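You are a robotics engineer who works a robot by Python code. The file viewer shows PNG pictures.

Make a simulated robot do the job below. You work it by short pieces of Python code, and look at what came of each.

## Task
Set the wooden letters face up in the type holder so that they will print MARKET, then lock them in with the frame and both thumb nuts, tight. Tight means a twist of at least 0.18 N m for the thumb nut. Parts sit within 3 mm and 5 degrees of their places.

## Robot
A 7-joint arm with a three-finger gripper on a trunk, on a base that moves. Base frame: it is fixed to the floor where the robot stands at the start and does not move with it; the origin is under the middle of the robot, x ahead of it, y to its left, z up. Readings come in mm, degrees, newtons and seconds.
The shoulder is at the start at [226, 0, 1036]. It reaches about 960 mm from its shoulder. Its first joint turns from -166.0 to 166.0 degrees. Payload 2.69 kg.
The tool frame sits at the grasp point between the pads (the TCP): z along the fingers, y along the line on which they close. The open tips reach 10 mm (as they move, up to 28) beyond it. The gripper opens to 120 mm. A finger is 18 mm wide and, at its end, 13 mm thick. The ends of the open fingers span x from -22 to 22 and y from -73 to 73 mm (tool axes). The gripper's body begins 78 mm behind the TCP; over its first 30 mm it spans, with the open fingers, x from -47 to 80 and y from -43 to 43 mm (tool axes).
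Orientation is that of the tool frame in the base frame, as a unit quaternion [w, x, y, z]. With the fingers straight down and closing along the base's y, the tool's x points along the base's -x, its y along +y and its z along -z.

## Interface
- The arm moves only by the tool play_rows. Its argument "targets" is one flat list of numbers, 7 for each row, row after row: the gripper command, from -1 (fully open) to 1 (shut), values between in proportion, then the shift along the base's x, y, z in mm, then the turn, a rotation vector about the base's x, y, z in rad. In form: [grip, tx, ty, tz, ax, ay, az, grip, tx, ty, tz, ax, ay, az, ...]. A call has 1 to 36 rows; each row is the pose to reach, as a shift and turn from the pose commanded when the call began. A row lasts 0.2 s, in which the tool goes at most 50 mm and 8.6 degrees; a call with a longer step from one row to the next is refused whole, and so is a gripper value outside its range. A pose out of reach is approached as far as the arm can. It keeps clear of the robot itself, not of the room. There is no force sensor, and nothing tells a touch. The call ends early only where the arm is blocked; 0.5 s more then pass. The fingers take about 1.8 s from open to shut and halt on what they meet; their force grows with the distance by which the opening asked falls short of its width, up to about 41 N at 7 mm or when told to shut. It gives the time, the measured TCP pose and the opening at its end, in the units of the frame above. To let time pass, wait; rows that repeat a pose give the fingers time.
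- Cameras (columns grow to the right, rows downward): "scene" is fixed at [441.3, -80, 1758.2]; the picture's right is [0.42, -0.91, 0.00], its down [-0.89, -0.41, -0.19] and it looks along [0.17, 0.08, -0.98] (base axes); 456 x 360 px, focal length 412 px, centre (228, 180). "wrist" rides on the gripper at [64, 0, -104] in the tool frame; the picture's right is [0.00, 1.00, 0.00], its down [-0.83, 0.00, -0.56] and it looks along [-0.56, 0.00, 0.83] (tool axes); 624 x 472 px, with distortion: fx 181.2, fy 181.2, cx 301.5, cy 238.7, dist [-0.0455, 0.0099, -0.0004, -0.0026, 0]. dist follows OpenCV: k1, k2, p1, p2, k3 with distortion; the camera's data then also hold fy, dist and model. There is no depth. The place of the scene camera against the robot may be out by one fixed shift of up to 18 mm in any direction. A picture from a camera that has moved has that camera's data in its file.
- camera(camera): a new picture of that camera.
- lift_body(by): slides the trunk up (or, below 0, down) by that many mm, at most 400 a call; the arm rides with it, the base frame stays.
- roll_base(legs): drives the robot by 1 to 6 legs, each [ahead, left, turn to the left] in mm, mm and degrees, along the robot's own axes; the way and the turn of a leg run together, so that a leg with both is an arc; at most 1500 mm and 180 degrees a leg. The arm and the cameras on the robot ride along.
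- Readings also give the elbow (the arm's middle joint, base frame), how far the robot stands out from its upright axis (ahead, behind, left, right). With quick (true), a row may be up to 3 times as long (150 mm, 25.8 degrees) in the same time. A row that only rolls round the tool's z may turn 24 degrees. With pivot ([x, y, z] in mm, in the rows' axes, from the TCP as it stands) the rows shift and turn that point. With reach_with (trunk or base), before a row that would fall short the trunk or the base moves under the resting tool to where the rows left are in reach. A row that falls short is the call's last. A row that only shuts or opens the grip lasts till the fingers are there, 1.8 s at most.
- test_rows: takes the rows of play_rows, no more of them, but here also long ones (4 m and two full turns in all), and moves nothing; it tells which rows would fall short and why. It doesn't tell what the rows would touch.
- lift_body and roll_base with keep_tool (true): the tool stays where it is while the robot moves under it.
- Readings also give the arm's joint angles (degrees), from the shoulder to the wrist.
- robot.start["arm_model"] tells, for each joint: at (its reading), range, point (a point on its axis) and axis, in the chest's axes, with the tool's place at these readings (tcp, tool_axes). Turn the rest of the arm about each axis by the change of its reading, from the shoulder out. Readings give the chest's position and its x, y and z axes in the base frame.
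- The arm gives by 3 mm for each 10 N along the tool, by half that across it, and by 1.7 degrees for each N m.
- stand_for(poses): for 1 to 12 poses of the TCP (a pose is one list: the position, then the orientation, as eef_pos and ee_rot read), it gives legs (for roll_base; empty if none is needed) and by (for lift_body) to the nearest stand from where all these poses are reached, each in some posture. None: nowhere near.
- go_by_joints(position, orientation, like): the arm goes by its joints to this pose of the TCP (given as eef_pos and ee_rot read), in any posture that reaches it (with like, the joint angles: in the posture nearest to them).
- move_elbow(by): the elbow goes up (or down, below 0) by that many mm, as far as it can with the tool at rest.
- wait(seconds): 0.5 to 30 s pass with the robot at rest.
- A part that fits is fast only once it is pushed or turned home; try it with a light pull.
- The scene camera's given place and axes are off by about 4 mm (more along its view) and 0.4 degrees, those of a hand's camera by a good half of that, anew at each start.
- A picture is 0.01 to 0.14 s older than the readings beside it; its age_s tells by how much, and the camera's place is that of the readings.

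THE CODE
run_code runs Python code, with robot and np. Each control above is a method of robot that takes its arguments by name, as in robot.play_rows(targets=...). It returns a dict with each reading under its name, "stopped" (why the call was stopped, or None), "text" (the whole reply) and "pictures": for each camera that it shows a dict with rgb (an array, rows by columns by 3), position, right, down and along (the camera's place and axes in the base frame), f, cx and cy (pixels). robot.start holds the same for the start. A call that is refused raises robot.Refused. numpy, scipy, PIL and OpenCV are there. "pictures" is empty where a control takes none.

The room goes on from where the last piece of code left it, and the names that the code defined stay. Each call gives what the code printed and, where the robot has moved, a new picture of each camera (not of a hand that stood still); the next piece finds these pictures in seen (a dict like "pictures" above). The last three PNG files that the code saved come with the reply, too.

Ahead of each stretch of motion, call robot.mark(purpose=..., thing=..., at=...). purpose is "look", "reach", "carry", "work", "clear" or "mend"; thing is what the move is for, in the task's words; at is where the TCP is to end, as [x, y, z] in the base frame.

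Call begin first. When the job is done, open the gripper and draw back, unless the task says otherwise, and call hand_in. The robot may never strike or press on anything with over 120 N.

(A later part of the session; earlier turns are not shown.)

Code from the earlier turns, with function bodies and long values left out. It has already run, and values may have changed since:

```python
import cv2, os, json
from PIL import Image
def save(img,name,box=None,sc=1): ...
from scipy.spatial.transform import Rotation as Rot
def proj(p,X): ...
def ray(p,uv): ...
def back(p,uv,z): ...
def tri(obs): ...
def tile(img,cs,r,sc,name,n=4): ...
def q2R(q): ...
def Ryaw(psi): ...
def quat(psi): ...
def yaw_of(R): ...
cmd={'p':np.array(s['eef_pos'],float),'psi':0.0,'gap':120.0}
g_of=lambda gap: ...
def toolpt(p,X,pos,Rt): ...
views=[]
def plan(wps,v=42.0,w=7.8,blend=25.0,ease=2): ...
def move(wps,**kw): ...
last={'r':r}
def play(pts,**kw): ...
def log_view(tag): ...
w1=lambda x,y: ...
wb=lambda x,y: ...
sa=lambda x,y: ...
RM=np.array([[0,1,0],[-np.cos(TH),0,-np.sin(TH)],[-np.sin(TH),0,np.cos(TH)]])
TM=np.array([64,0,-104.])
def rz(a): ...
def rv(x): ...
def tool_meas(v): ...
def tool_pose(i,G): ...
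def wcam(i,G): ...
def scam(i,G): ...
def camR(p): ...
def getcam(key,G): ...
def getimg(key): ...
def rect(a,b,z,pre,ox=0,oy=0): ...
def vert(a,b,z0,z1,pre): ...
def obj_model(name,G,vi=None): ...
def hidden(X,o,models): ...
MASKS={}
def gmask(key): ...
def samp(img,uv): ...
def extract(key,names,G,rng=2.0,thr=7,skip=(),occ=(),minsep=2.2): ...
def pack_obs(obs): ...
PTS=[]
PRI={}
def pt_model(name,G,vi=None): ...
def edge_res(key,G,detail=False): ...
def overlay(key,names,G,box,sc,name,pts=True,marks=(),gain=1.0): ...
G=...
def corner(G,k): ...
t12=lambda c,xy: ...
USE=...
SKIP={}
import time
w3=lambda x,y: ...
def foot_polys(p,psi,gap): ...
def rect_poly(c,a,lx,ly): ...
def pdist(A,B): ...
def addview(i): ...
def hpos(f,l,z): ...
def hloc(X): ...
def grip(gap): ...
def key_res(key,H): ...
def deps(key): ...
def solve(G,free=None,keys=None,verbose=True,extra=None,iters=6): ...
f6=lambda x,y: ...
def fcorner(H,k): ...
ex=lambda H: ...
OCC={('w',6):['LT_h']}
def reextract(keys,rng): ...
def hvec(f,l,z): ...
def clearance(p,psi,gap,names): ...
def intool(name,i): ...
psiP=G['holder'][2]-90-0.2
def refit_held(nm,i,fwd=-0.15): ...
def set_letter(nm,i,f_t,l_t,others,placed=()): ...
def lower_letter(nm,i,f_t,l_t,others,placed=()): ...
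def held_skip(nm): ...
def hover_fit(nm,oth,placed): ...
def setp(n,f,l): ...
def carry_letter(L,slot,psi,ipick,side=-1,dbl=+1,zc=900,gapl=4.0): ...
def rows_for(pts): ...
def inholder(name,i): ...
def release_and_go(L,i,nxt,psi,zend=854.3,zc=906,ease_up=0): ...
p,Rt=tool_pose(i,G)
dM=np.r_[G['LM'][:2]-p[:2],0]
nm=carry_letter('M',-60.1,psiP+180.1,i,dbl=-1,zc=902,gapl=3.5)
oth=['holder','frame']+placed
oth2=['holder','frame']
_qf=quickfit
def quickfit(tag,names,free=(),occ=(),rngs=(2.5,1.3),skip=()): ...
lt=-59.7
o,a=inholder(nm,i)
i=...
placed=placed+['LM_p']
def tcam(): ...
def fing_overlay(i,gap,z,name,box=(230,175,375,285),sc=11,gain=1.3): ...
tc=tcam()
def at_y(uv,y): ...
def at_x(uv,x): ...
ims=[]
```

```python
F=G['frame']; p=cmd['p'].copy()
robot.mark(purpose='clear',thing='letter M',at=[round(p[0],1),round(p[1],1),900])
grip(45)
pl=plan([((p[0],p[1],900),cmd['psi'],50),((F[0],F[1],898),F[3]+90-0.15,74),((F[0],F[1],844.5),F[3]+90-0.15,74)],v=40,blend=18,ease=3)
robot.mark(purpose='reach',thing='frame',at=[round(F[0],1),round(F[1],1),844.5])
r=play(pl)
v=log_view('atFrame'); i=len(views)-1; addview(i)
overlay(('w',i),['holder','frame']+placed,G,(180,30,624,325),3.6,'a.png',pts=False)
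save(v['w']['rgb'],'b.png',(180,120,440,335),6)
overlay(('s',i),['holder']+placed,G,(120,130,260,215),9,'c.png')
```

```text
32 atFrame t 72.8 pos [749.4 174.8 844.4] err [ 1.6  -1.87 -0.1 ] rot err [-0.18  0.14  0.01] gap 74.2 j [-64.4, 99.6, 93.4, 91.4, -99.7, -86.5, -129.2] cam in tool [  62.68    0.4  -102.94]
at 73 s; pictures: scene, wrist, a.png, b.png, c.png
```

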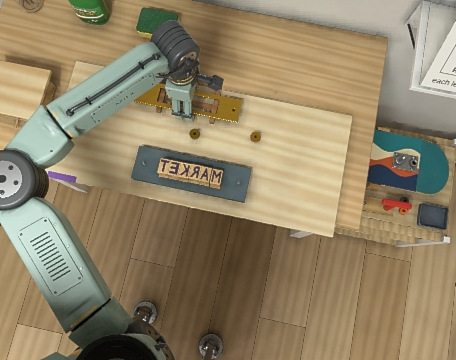

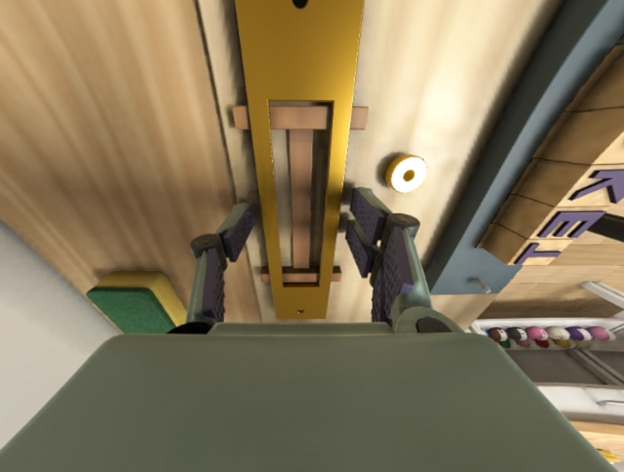

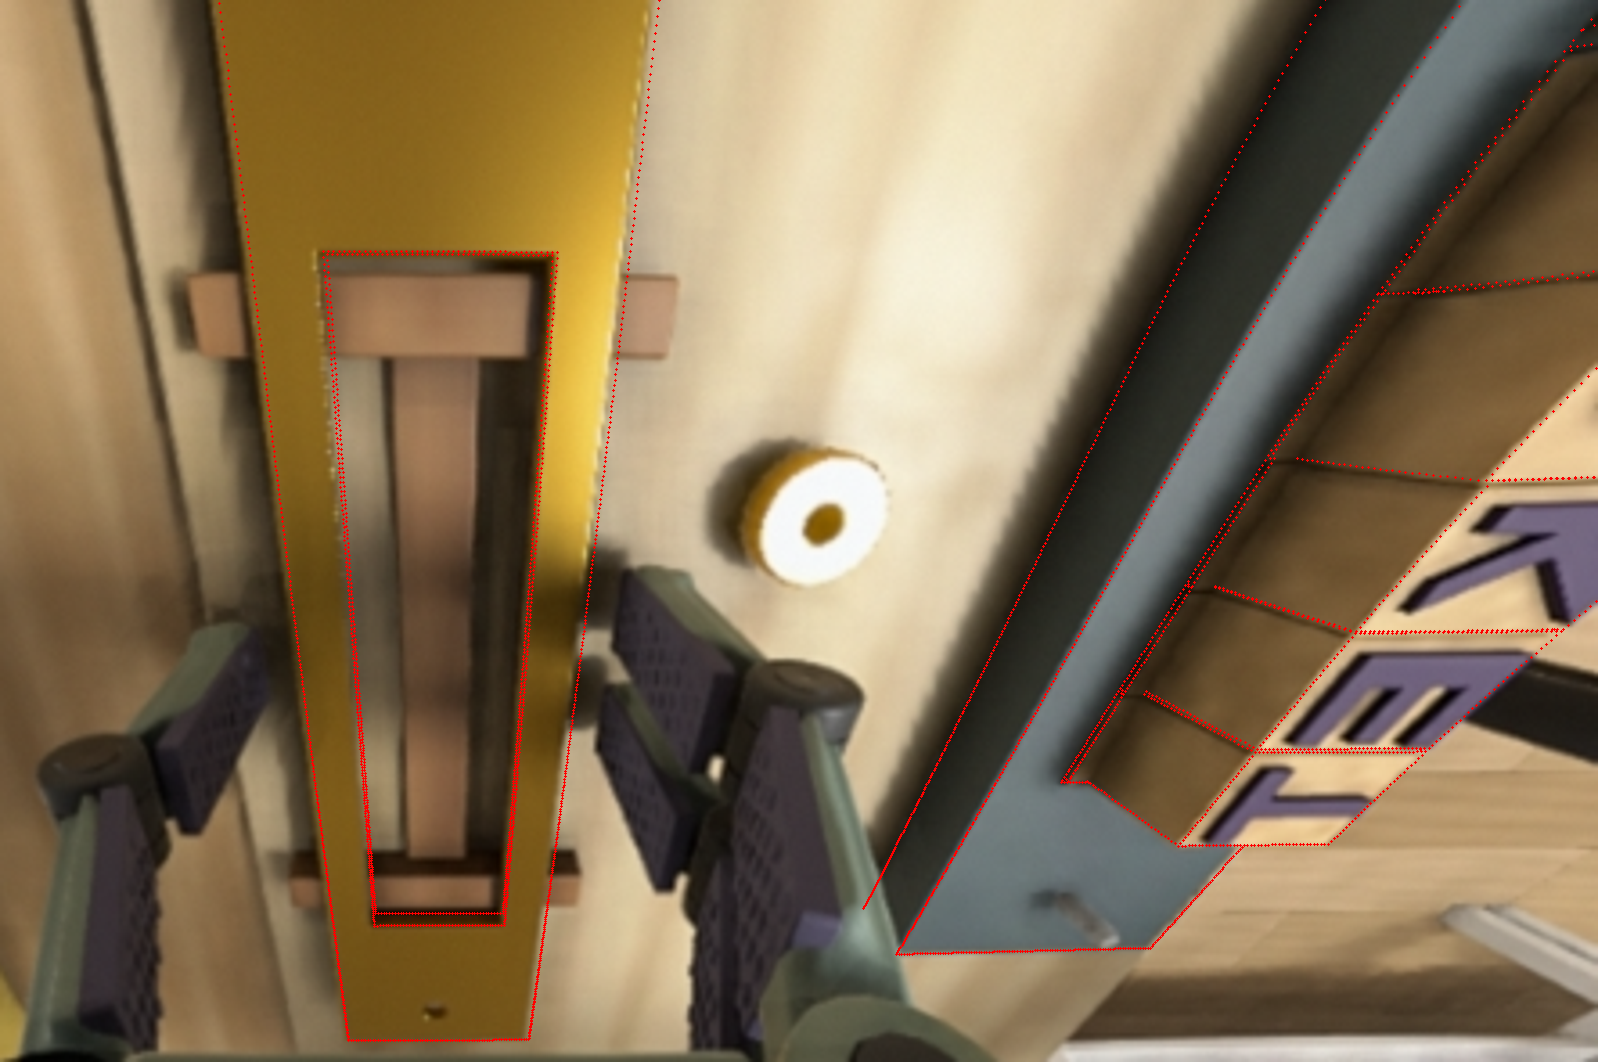

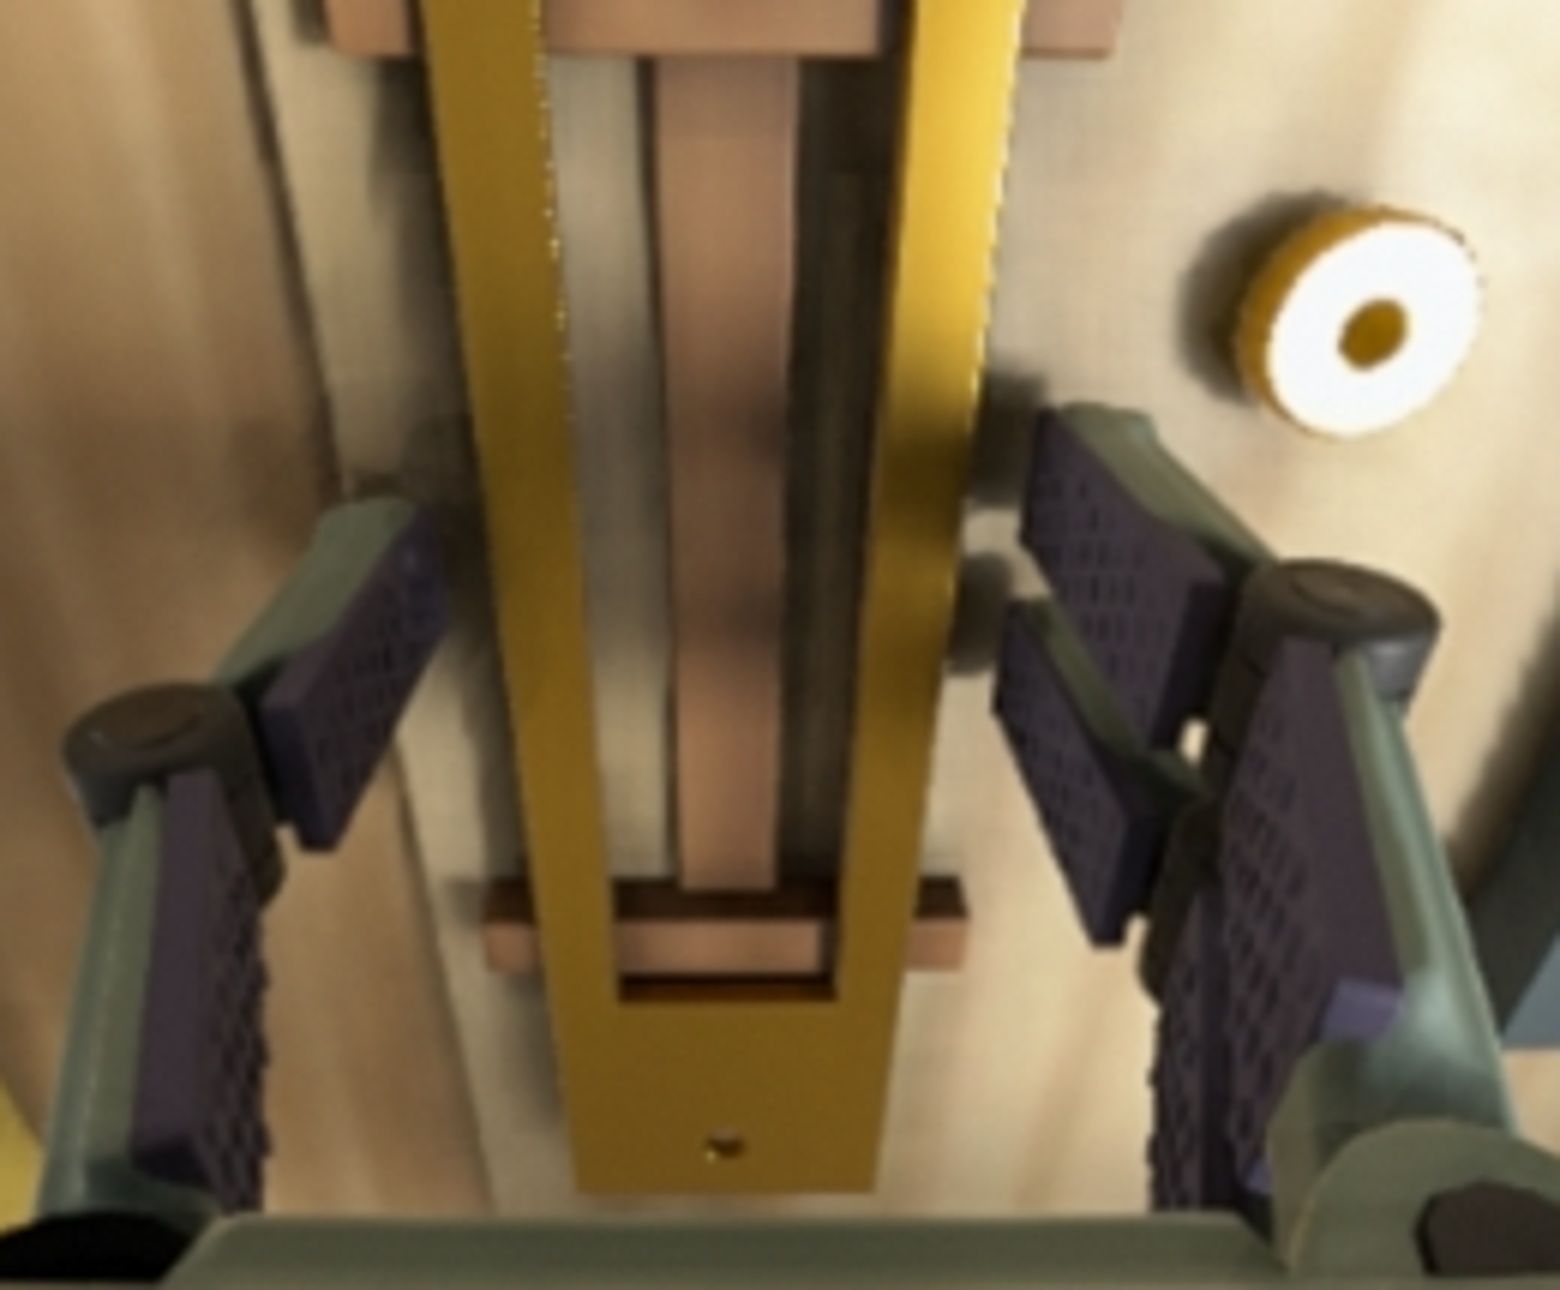

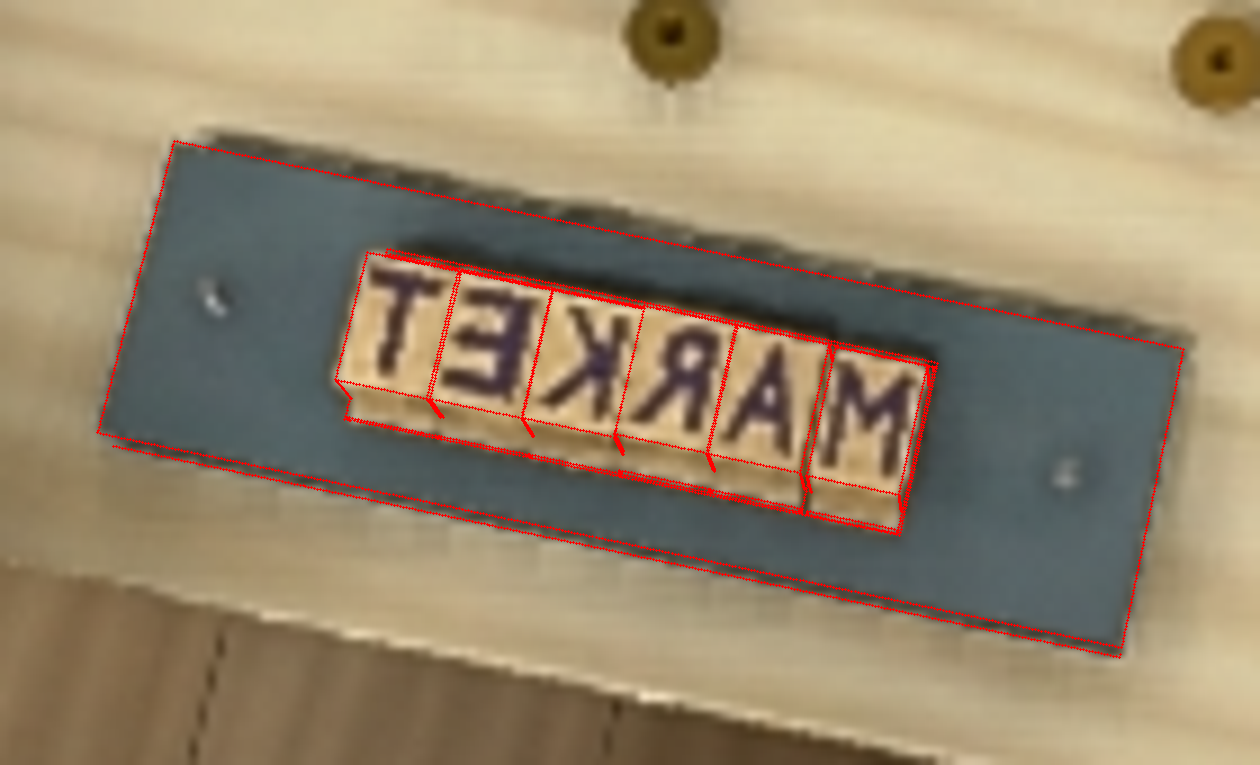

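```python
x74=lambda x,y:np.array([180+x/6,120+y/6])
MASKS[74]=[[x74(*a) for a in [(320,510),(380,495),(432,503),(452,615),(335,855),(290,855),(285,890),(272,960),(268,1220),(20,1220),(90,825),(60,745),(90,700),(215,680)]],
 [x74(*a) for a in [(1035,408),(1090,398),(1145,412),(1275,560),(1380,565),(1442,610),(1420,690),(1520,1120),(1600,1220),(1145,1220),(1140,950),(1090,950),(990,710),(1003,598),(1018,535)]]]
k=('w',32); USE[k]=['holder','frame']; OCC[k]=placed
PTS.append((k,'frame:L',x74(724,1145),.4))
for rng in (2.2,1.2):
    reextract([k],rng); solve(G,['v32'],keys=[k],verbose=False)
for kk in list(USE):
    mv=[n for n in USE[kk] if '_p' in n or '_h' in n]
    OCC[kk]=list(set(OCC.get(kk,[]))|set(mv)); USE[kk]=[n for n in USE[kk] if n not in mv]
USE[('w',28)]=['holder']
old={n:hloc(np.r_[G[n][:2],0]) for n in placed}
t0=time.time(); reextract(USE,1.1); solve(G,verbose=['mount','zt','holder','hdim','ldim','frame','fdim','stud','v32'],iters=5); print(time.time()-t0)
for n in placed: setp(n,*old[n][:2])
print(intool('frame',32)); print(edge_res(k,G,True))
overlay(k,['frame'],G,(225,0,375,160),9,'a.png',pts=True)
```

```text
fdim [ 57.81 255.37   4.43  35.59 147.59 224.28   7.  ] +- [0.09 0.26 0.04 0.07 0.15 0.34 5.  ]
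frame [747.94 176.86 825.36  12.87] +- [0.2  0.19 1.49 0.06]
hdim [ 79.55 269.4   17.86  45.85 146.45   5.81] +- [0.08 0.24 0.1  0.1  0.15 0.08]
holder [590.04  91.77  12.95] +- [0.12 0.12 0.05]
ldim [33.76 23.59 29.17 43.71  5.79] +- [0.05 0.05 0.07 0.08 0.1 ]
mount [-1.65  0.05  0.17 -0.08  0.36 -0.07] +- [0.16 0.16 1.47 0.03 0.03 0.05]
stud [224.07  14.94] +- [0.3  0.34]
v32 [-0.8  -0.06 -0.29  0.1  -0.03  0.04] +- [0.28 0.36 0.25 0.09 0.08 0.06]
zt [808.84] +- [1.49]
19.687193155288696
(array([ -0.15,  -1.61, -18.19]), array([  0.23,   0.12, 179.97]))
{'holder:t_left': (47, -0.18, 0.17, 27), 'holder:p_far': (11, -0.36, 0.03, 11), 'holder:p_left': (2, 0.77, 0.12, 16), 'frame:t_far': (262, -0.01, 0.2, 23), 'frame:t_near': (256, -0.11, 0.29, 31), 'frame:p_left': (24, -0.19, 0.02, 26), 'frame:f_left': (23, 0.32, 0.03, 15)}
at 73 s; pictures: a.png
```

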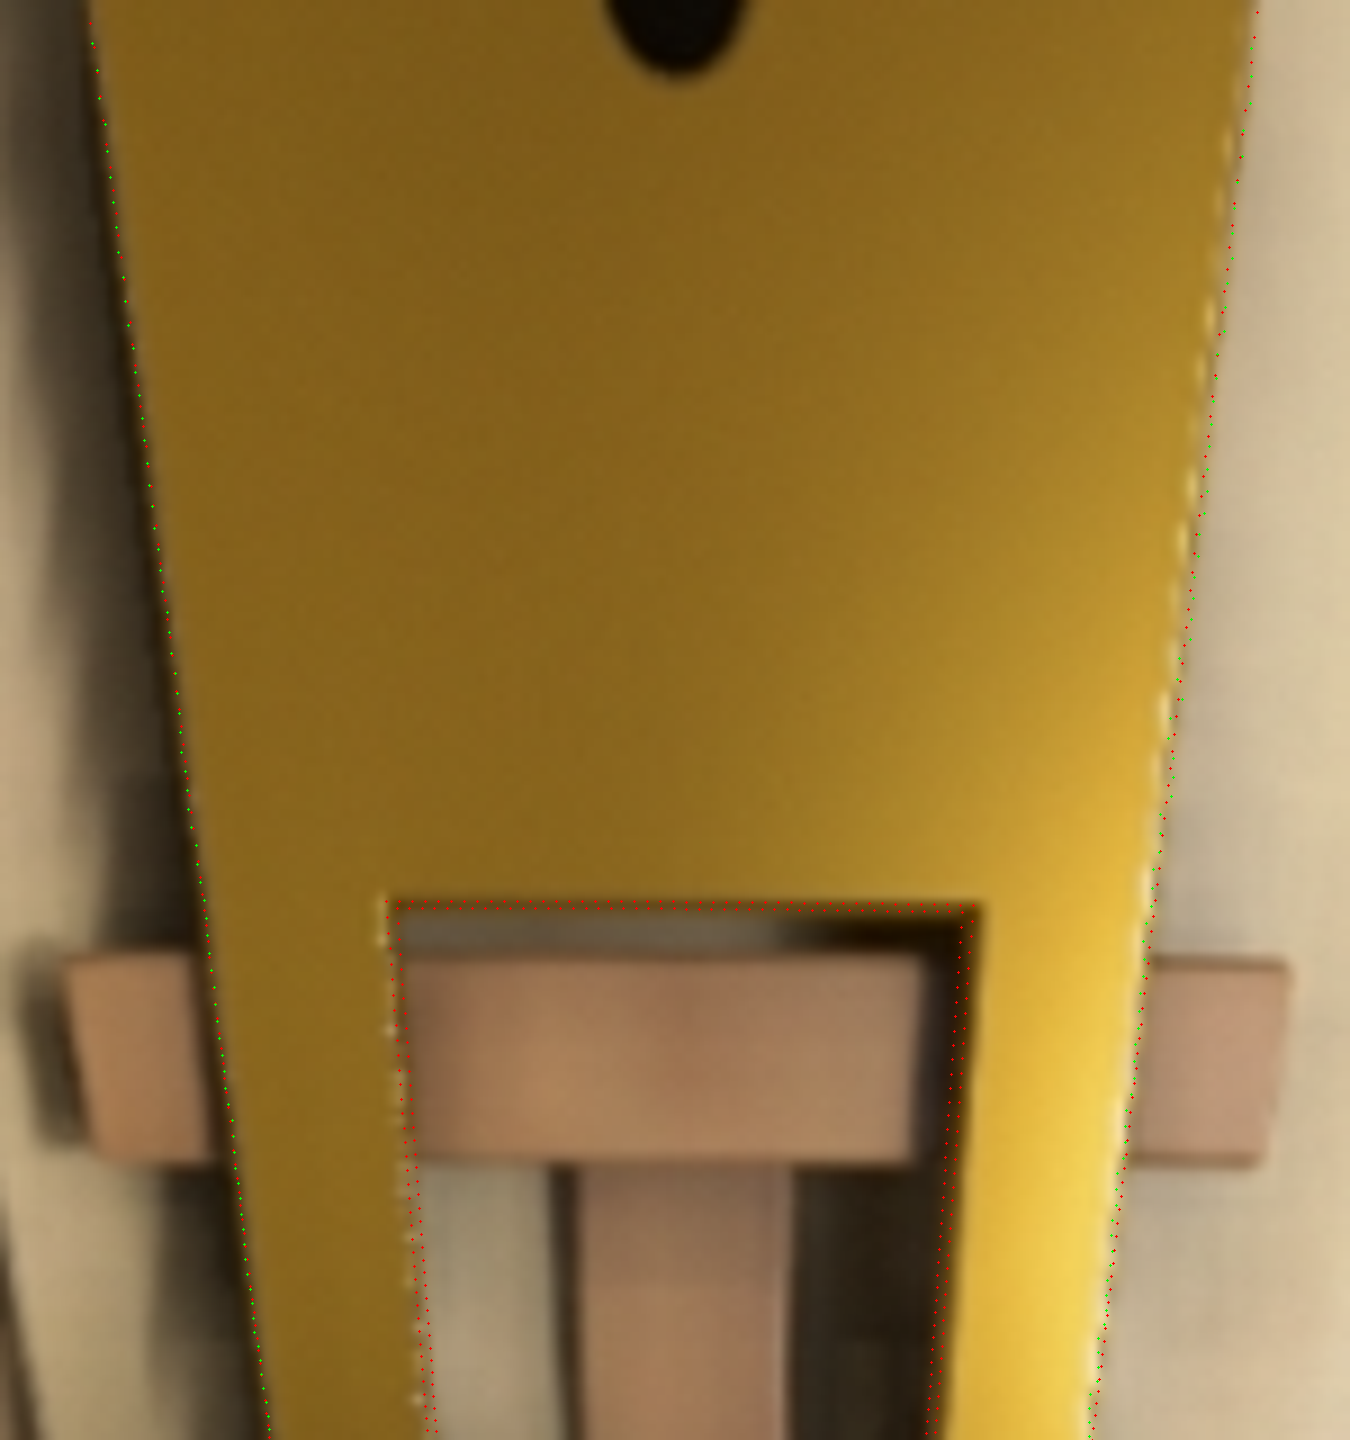

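```python
r=grip(47); print('gap',r['finger_gap'])
assert 54<r['finger_gap']<61
robot.mark(purpose='carry',thing='frame',at=hpos(0,-1.6,852).round(1).tolist())
p0=cmd['p'].copy(); psiF=G['holder'][2]+90-0.1
tgt=hpos(0,-1.6,879.5)
r=move([((p0[0],p0[1],897),cmd['psi'],47),(np.r_[tgt[:2],897],psiF,47),(tgt,psiF,47)],v=28,blend=14,ease=3)
v=log_view('hoverFrame'); i=len(views)-1; addview(i)
G['frame_h']=np.array([-0.15,-1.6,-18.2,0,0,0.]); PRI['frame_h']=(G['frame_h'].copy(),np.array([1,1,1,2,2,1.]))
overlay(('w',i),['holder','frame_h']+placed,G,(200,0,400,325),4.5,'a.png',pts=False)
```

```text
gap 58.2
33 hoverFrame t 77.4 pos [591.8  89.4 879.2] err [ 1.4  -0.81 -0.3 ] rot err [-0.09  0.07 -0.19] gap 58.2 j [-79.4, 106.3, 84.8, 127.1, -106.1, -84.1, -150.4] cam in tool [  63.75   -0.61 -104.72]
at 77 s; pictures: scene, wrist, a.png
```

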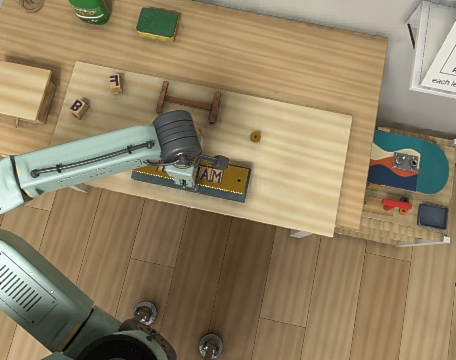

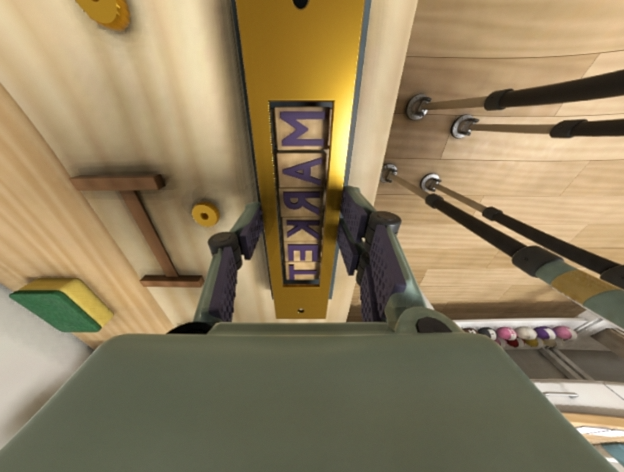

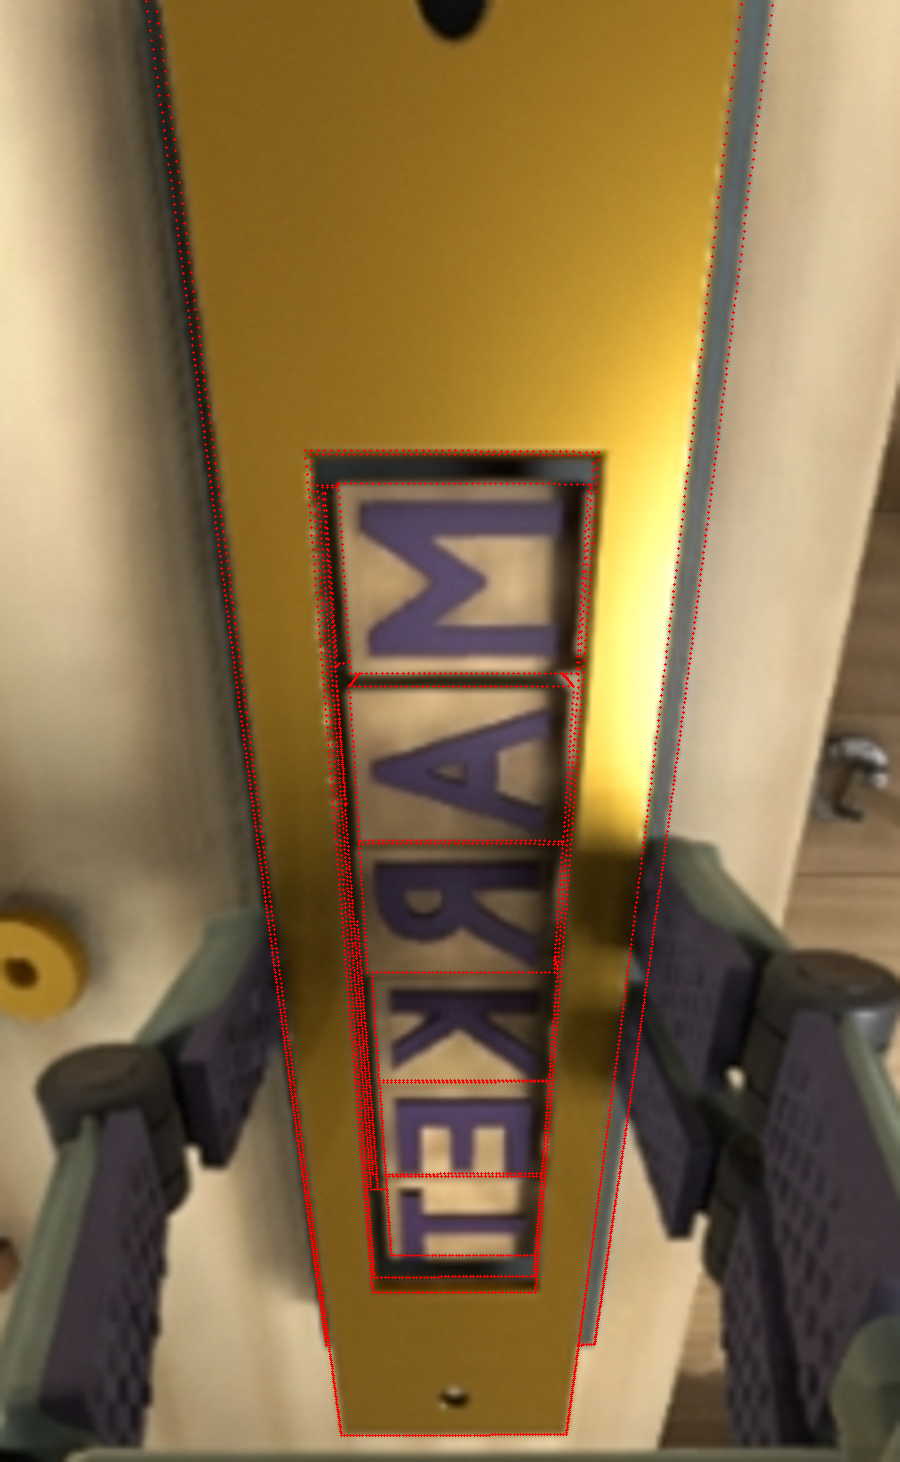

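```python
def rectify(i,z,fr=(-32,32),lr=(-85,85),s=9,key='w'):
    f=np.arange(fr[1],fr[0],-1/s); l=np.arange(lr[1],lr[0],-1/s); L,Fw=np.meshgrid(l,f)
    h=G['holder']; X=np.stack([Fw.ravel(),L.ravel(),0*L.ravel()],1)@rz(h[2]).T+[h[0],h[1],z]
    uv=proj(getcam((key,i),G),X).reshape(*L.shape,2).astype(np.float32)-0.5
    return cv2.remap(views[i][key]['rgb'],uv[...,0],uv[...,1],cv2.INTER_CUBIC),f,l
def glyphs(i,z=None,names=None,show=False):
    z=G['zt'][0]+G['hdim'][2]-G['hdim'][5]+G['ldim'][2]+1.8 if z is None else z
    im,f,l=rectify(i,z); a=im.astype(float)+2; pu=np.log(a[...,2]/a[...,1])
    out={}
    for n in names or placed:
        c=hloc(np.r_[G[n][:2],0]); sel=np.abs(l-c[1])<10.5; rs=np.abs(f-c[0])<15.2
        sub=pu[np.ix_(rs,sel)]; prof=np.percentile(sub,93,axis=1); ff=f[rs]
        hi=np.median(prof[np.abs(ff-c[0])<10]); lo=np.percentile(sub,15); th=(hi+lo)/2
        ok=np.where(prof>th)[0]; out[n]=(round((ff[ok[0]]+ff[ok[-1]])/2,2),round(ff[ok[0]]-ff[ok[-1]],1))
    return out
def frame_state(i):
    O,R,_,_=obj_model('frame_h',G,i); T=G['fdim'][2]
    ends=[hloc(O+R@[0,s_*112,-T]) for s_ in (-1,1)]; ends.sort(key=lambda x:-x[1])
    return hloc(O+R@[0,0,-T]),inholder('frame_h',i)[1],ends
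k=('w',33); USE[k]=['holder','frame_h']+placed; SKIP[k]=tuple(n+':'+e for n in placed for e in ('v_','s_','u_','b_','t_near'))+('holder:p_','holder:f_')
for rng in (1.8,1.2):
    reextract([k],rng); solve(G,['v33','frame_h'],keys=[k])
print(edge_res(k,G,True)); print(frame_state(33))
for j in (19,21,25,31,33): print(j,glyphs(j,names=placed if j>30 else placed[:3]))
def show_rect(i,name):
    im,f,l=rectify(i,850.2); im=np.clip(im*1.3,0,255).astype(np.uint8).copy(); O,R,E,_=obj_model('frame_h',G,i)
    for e in ('f_far','f_right','f_near','f_left'):
        for t in np.linspace(0,1,120 if e in('f_far','f_near') else 30):
            X=hloc(O+R@(E[e][0]*(1-t)+E[e][1]*t)); cv2.circle(im,(int((85-X[1])*9),int((32-X[0])*9)),1,(255,0,0),-1)
    Image.fromarray(im).save(name)
show_rect(33,'a.png')
overlay(k,USE[k],G,(250,85,355,295),7,'b.png',pts=True,gain=1.3)
```

```text
v33 [-0.35 -0.12 -1.04 -0.02  0.06  0.02] +- [0.08 0.08 0.2  0.08 0.09 0.05]
frame_h [ -0.    -2.06 -18.7   -0.03  -0.12   0.03] +- [0.15 0.6  0.33 0.23 0.99 0.06]
v33 [-0.35 -0.12 -1.03 -0.03  0.06  0.03] +- [0.08 0.08 0.2  0.08 0.09 0.05]
frame_h [ -0.05  -1.9  -18.59  -0.06  -0.1    0.01] +- [0.15 0.64 0.33 0.26 0.99 0.08]
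{'holder:t_far': (118, 0.09, 0.12, 21), 'holder:t_near': (152, -0.19, 0.14, 42), 'frame_h:t_far': (189, -0.04, 0.18, 46), 'frame_h:t_near': (150, -0.04, 0.14, 33), 'frame_h:p_right': (24, -0.11, 0.04, 29), 'frame_h:f_right': (23, 0.16, 0.27, 18), 'LT_p:t_far': (9, 0.05, 0.07, 58), 'LT_p:t_left': (17, 0.12, 0.21, 57), 'LE_p:t_far': (13, -0.06, 0.11, 53), 'LK_p:t_far': (15, -0.1, 0.09, 39), 'LR_p:t_far': (10, 0.33, 0.19, 21), 'LA_p:t_far': (23, -0.03, 0.11, 44), 'LA_p:t_right': (33, -0.3, 0.3, 66), 'LM_p:t_far': (26, -0.3, 0.08, 55), 'LM_p:t_right': (38, 0.29, 0.28, 39), 'LM_p:t_left': (31, -0.06, 0.35, 66)}
(array([  1.14,  -0.82, 855.48]), array([-0.08,  0.16, -0.08]), [array([  1.31, 111.18, 855.33]), array([   0.98, -112.82,  855.63])])
19 {'LT_p': (np.float64(-0.39), np.float64(26.6)), 'LE_p': (np.float64(-0.39), np.float64(26.6)), 'LK_p': (np.float64(-0.06), np.float64(26.1))}
21 {'LT_p': (np.float64(-0.44), np.float64(26.7)), 'LE_p': (np.float64(-0.5), np.float64(26.6)), 'LK_p': (np.float64(-0.5), np.float64(26.3))}
25 {'LT_p': (np.float64(0.06), np.float64(25.7)), 'LE_p': (np.float64(-0.44), np.float64(25.8)), 'LK_p': (np.float64(-0.5), np.float64(25.4))}
31 {'LT_p': (np.float64(0.11), np.float64(25.6)), 'LE_p': (np.float64(-0.5), np.float64(25.7)), 'LK_p': (np.float64(-0.56), np.float64(24.9)), 'LR_p': (np.float64(0.78), np.float64(25.6)), 'LA_p': (np.float64(0.17), np.float64(25.2)), 'LM_p': (np.float64(-0.11), np.float64(26.4))}
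33 {'LT_p': (np.float64(-0.78), np.float64(27.3)), 'LE_p': (np.float64(-0.94), np.float64(27.4)), 'LK_p': (np.float64(-0.89), np.float64(27.3)), 'LR_p': (np.float64(0.44), np.float64(27.6)), 'LA_p': (np.float64(-0.11), np.float64(27.1)), 'LM_p': (np.float64(-0.5), np.float64(27.4))}
at 77 s; pictures: a.png, b.png
```

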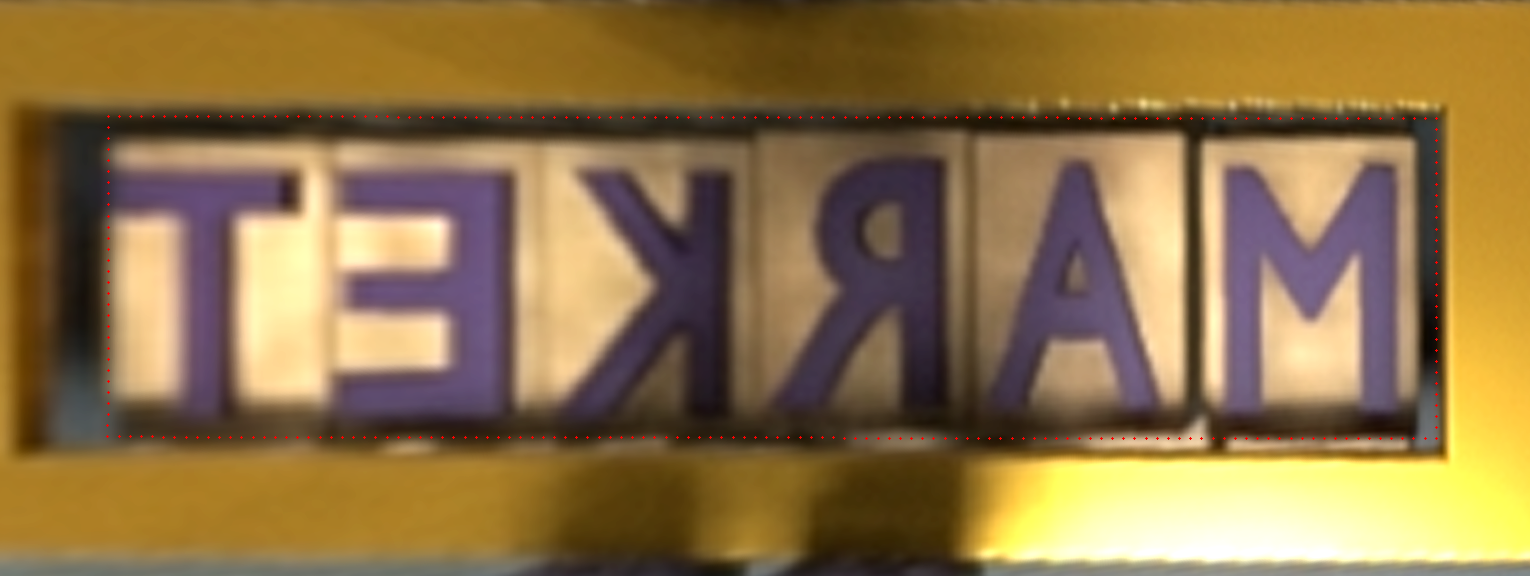

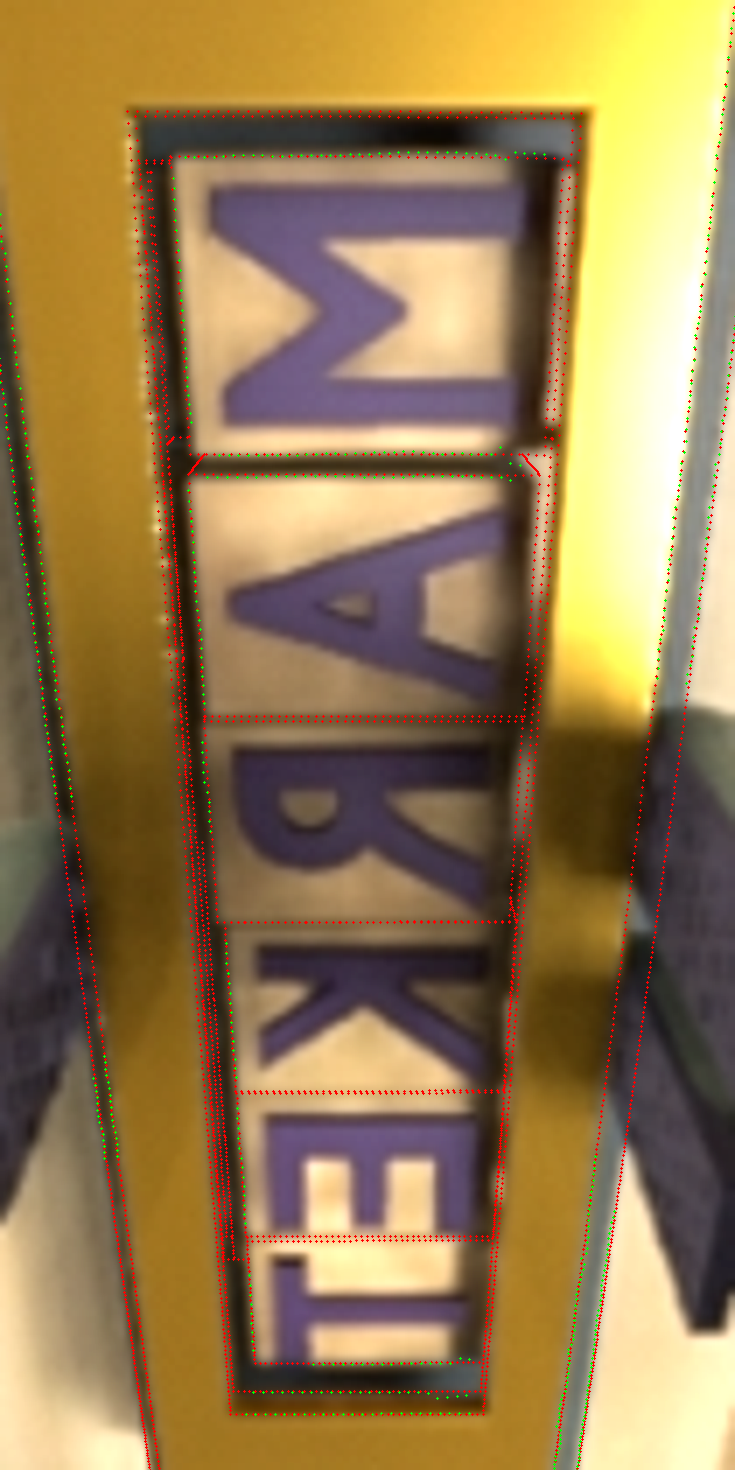

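```python
for n,(f,l) in {'LT_p':(-0.55,60.8),'LE_p':(-0.6,36.7),'LK_p':(-0.5,12.8),'LR_p':(0.75,-10.9),'LA_p':(0.35,-34.8),'LM_p':(-0.3,-60.2)}.items(): setp(n,f,l)
cmd['tilt']=np.zeros(3)
def playR(pts):
    "pts: (p,psi,gap,tilt rotvec in degrees)"
    Rc=Rot.from_rotvec(np.radians(cmd['tilt']))*Ryaw(cmd['psi']); out=[]
    for p,psi,gap,t in pts: out+=[g_of(gap),*(np.array(p)-cmd['p']),*(Rot.from_rotvec(np.radians(t))*Ryaw(psi)*Rc.inv()).as_rotvec()]
    r=robot.play_rows(targets=[float(x) for x in out]); last['r']=r
    cmd['p']=np.array(pts[-1][0],float); cmd['psi']=float(pts[-1][1]); cmd['gap']=float(pts[-1][2]); cmd['tilt']=np.array(pts[-1][3],float)
    if r['stopped']: print('STOPPED',r['text'])
    return r
def frame_path(i,goals):
    "goals: (fwd,left,z of the underside's centre, roll in degrees); corrections from the fit of view i"
    c,a,_=frame_state(i); O,R,_,_=obj_model('frame_h',G,i); cw=O+R@[0,0,-G['fdim'][2]]; p,_=tool_pose(i,G); arm=cw-p; pts=[]
    for f,l,z,roll in goals:
        da=hvec(-a[0],roll-a[1],0); dR=rv(da+[0,0,-a[2]])
        pts.append((cmd['p']+hvec(f-c[0],l-c[1],z-c[2])-(dR@arm-arm),cmd['psi']-a[2],47,cmd['tilt']+da))
    return pts
def frame_fit(tag,free=('frame_h',),rngs=(2.2,1.2)):
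    v=log_view(tag); i=len(views)-1; addview(i); k=('w',i); USE[k]=['holder','frame_h']+placed; SKIP[k]=SKIP[('w',33)]; OCC[k]=[]
    PRI['frame_h']=(G['frame_h'].copy(),np.array([.2,.2,.2,.3,.3,.15]))
    for rng in rngs:
        reextract([k],rng); solve(G,['v%d'%i]+list(free),keys=[k],verbose=(rng==rngs[-1]))
    print('frame',frame_state(i)); return i
pts=frame_path(33,[(1.5,-0.3,854.6,2),(2.0,0.1,853,4.5),(2.2,0.2,851.2,6),(2.2,0.2,850.0,6)])
r=playR(pts)
i=frame_fit('tiltFrame')
show_rect(i,'a.png'); overlay(('w',i),USE[('w',i)],G,(250,85,355,295),7,'b.png',pts=True,gain=1.3)
```

```text
34 tiltFrame t 78.5 pos [592.2  92.1 874.2] err [-1.29  0.16  0.3 ] rot err [-1.28  5.56 -0.26] gap 58.2 j [-76.8, 105.6, 86.7, 122.7, -109.7, -87.4, -148.0] cam in tool [  64.04   -0.47 -102.94]
v34 [ 0.29  0.3   0.29  0.05  0.   -0.02] +- [0.08 0.1  0.27 0.09 0.1  0.06]
frame_h [ -0.12  -1.78 -18.54  -0.09  -0.08  -0.04] +- [0.1  0.12 0.17 0.17 0.29 0.06]
frame (array([  0.41,   1.87, 851.09]), array([ 0.15,  5.8 , -0.12]), [array([  0.66, 113.87, 851.37]), array([   0.16, -110.12,  850.81])])
at 79 s; pictures: scene, wrist, a.png, b.png
```

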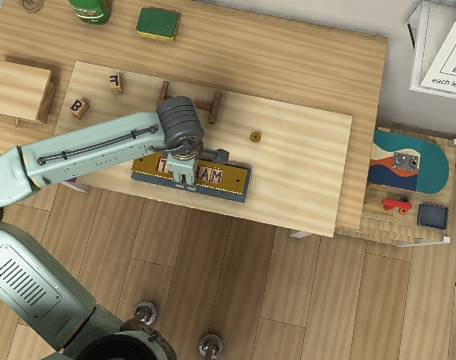

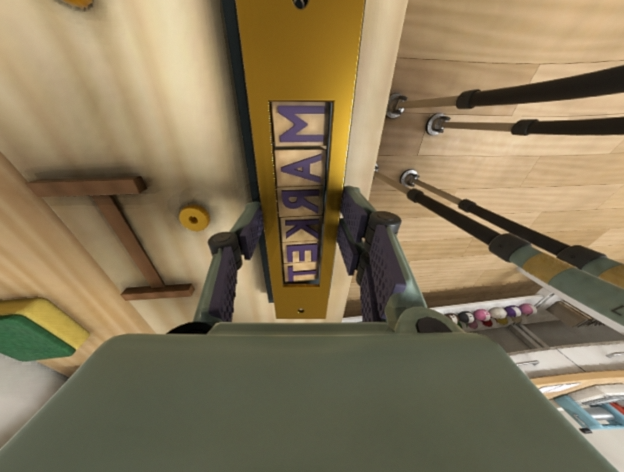

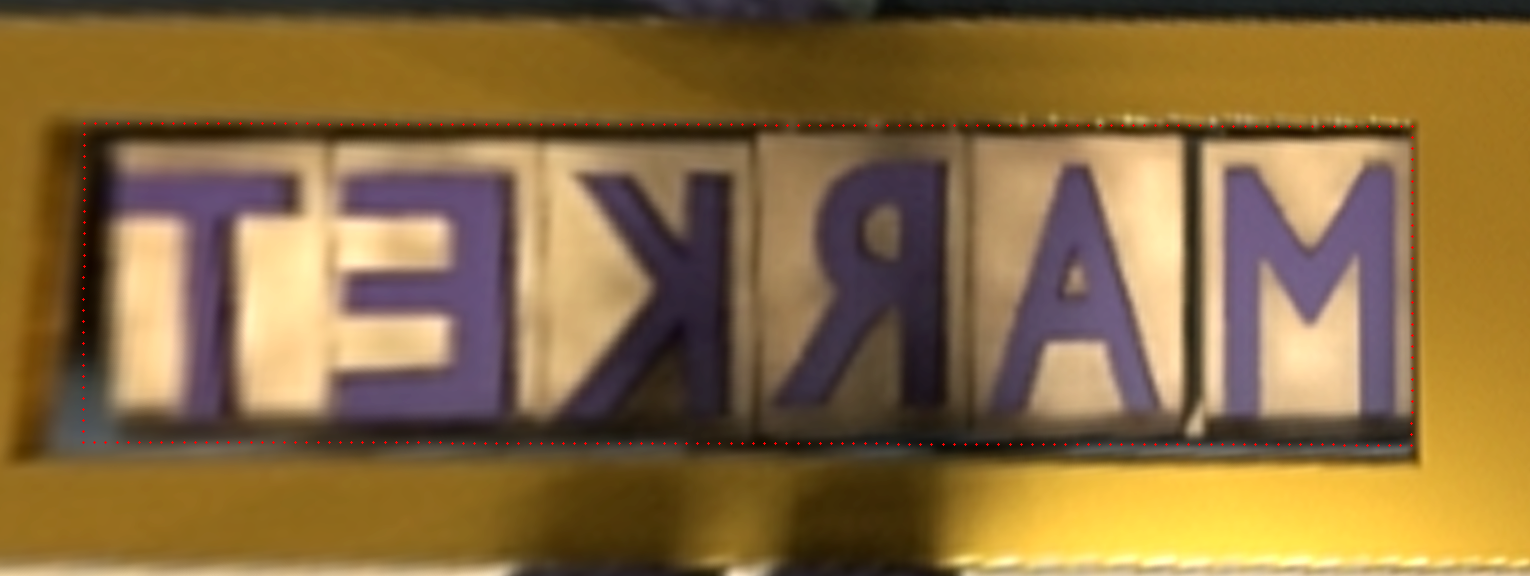

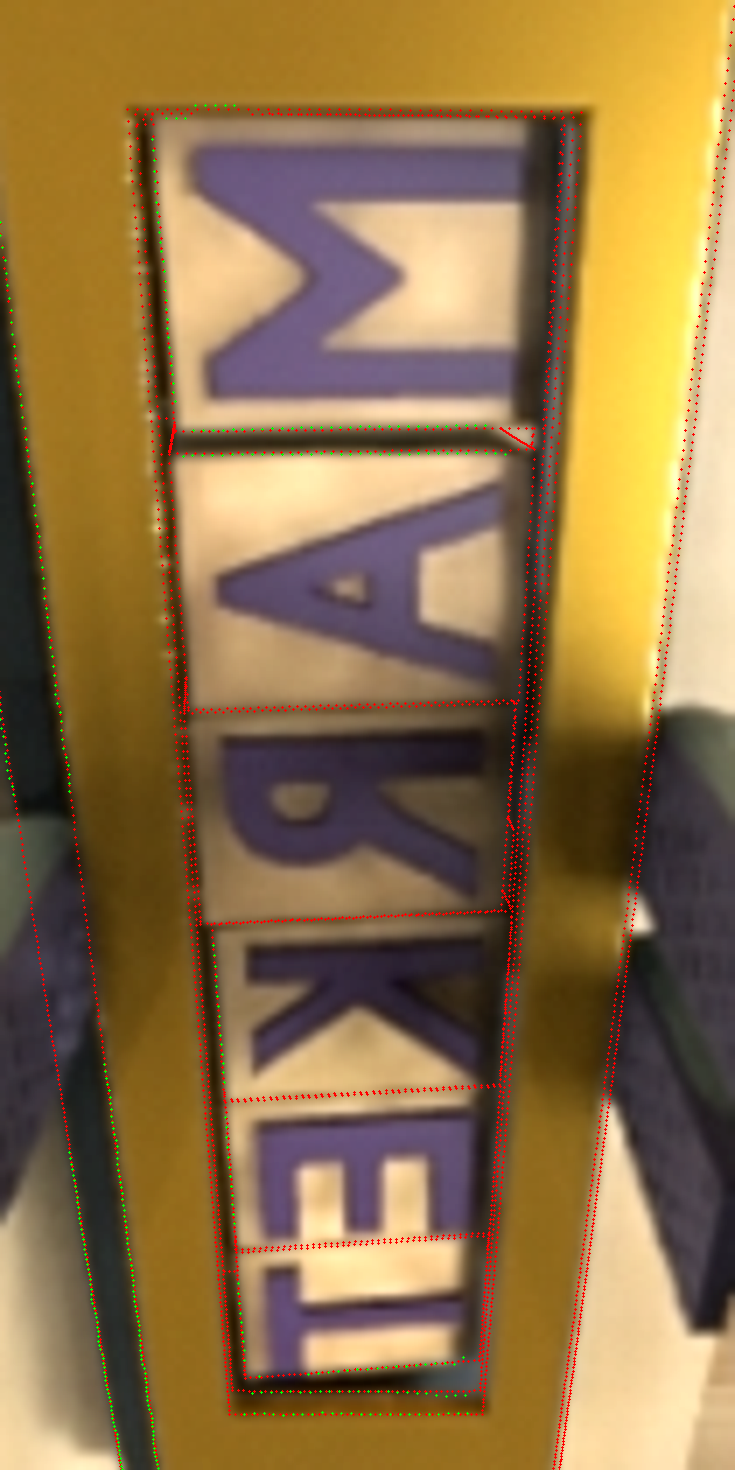

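```python
pts=frame_path(i,[(0.2,0.8,850.9,5.8),(-0.6,0.2,850.2,5.8)])
r=playR(pts)
i=frame_fit('tiltFrame2')
show_rect(i,'a.png')
```

```text
35 tiltFrame2 t 79.2 pos [593.   88.3 873. ] err [ 0.12 -1.84 -0.02] rot err [-1.13  5.58  0.2 ] gap 58.2 j [-76.5, 105.6, 86.8, 122.7, -109.7, -87.3, -148.8] cam in tool [  62.68   -0.58 -104.66]
v35 [-0.14  0.61  0.22  0.    0.02 -0.03] +- [0.12 0.1  0.23 0.07 0.1  0.07]
frame_h [ -0.11  -1.78 -18.53   0.    -0.08  -0.05] +- [0.09 0.18 0.15 0.14 0.29 0.06]
frame (array([  0.12,  -1.04, 850.63]), array([0.08, 5.8 , 0.4 ]), [array([ -0.64, 110.96, 850.83]), array([   0.89, -113.03,  850.44])])
at 79 s; pictures: scene, wrist, a.png
```

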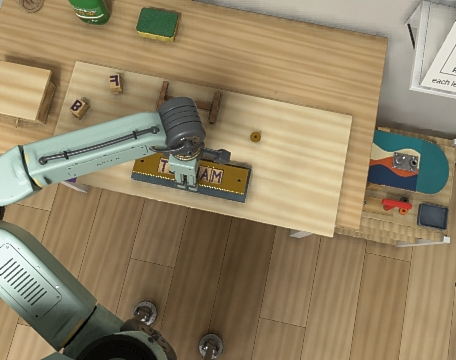

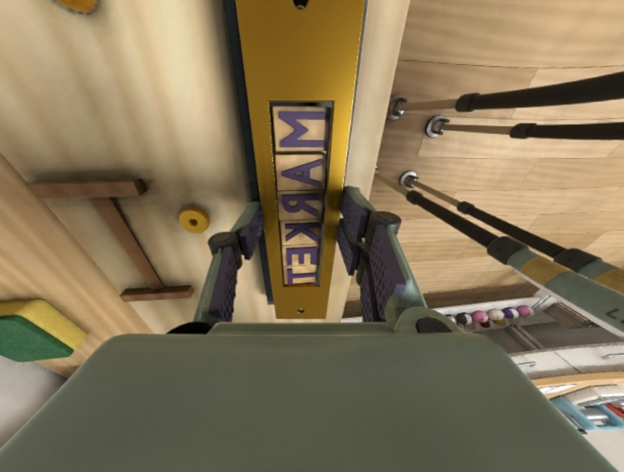

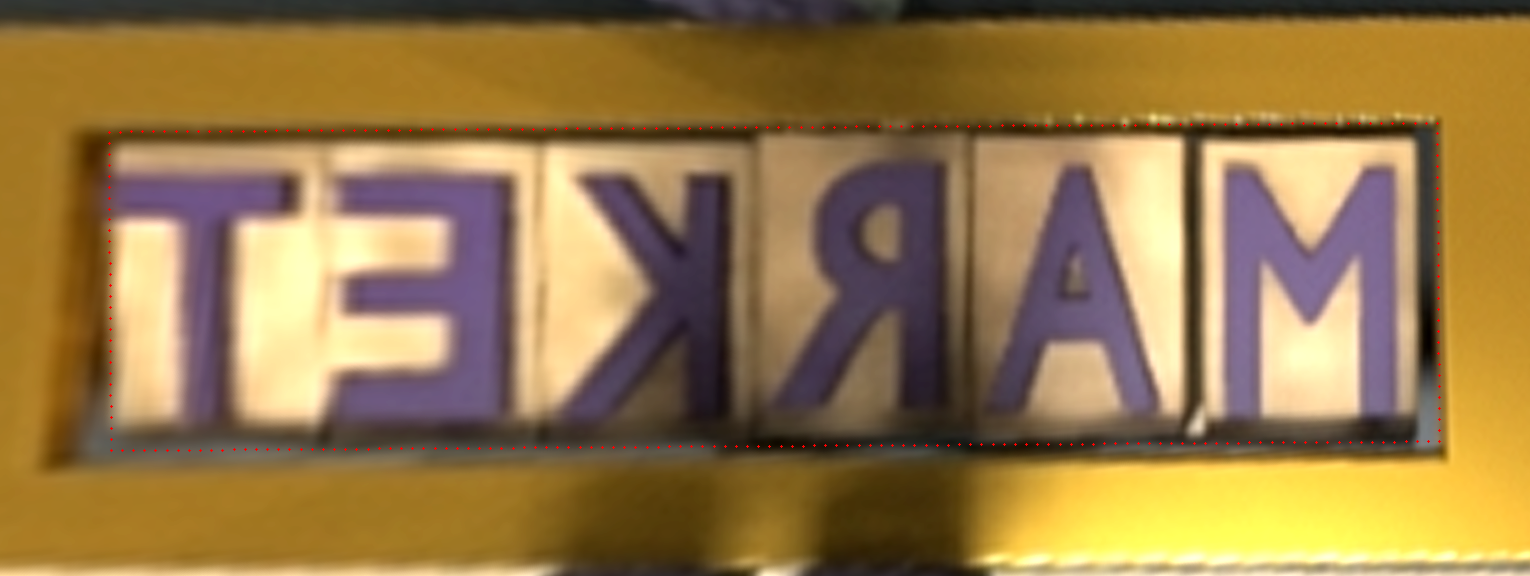

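```python
pts=frame_path(i,[(-1.0,-0.2,850.4,5.8),(-1.0,-0.2,849.0,5.6),(-0.9,-0.2,846.6,4.8)])
pts=[(p,psi+0.15,g,t) for p,psi,g,t in pts]
r=playR(pts)
i=frame_fit('engFrame')
show_rect(i,'a.png')
```

```text
36 engFrame t 80.1 pos [591.2  90.  868.8] err [-0.09 -0.65 -0.22] rot err [-1.45  4.97 -0.22] gap 58.2 j [-77.2, 105.0, 87.0, 123.6, -108.7, -86.6, -148.4] cam in tool [  61.86    0.21 -103.85]
v36 [0.65 0.12 0.2  0.   0.03 0.03] +- [0.14 0.08 0.23 0.09 0.1  0.07]
frame_h [ -0.11  -1.81 -18.49  -0.04  -0.1   -0.06] +- [0.09 0.19 0.15 0.15 0.29 0.07]
frame (array([ -0.74,   0.68, 846.06]), array([-0.31,  5.25, -0.16]), [array([ -0.46, 112.68, 845.45]), array([  -1.02, -111.32,  846.68])])
at 80 s; pictures: scene, wrist, a.png
```

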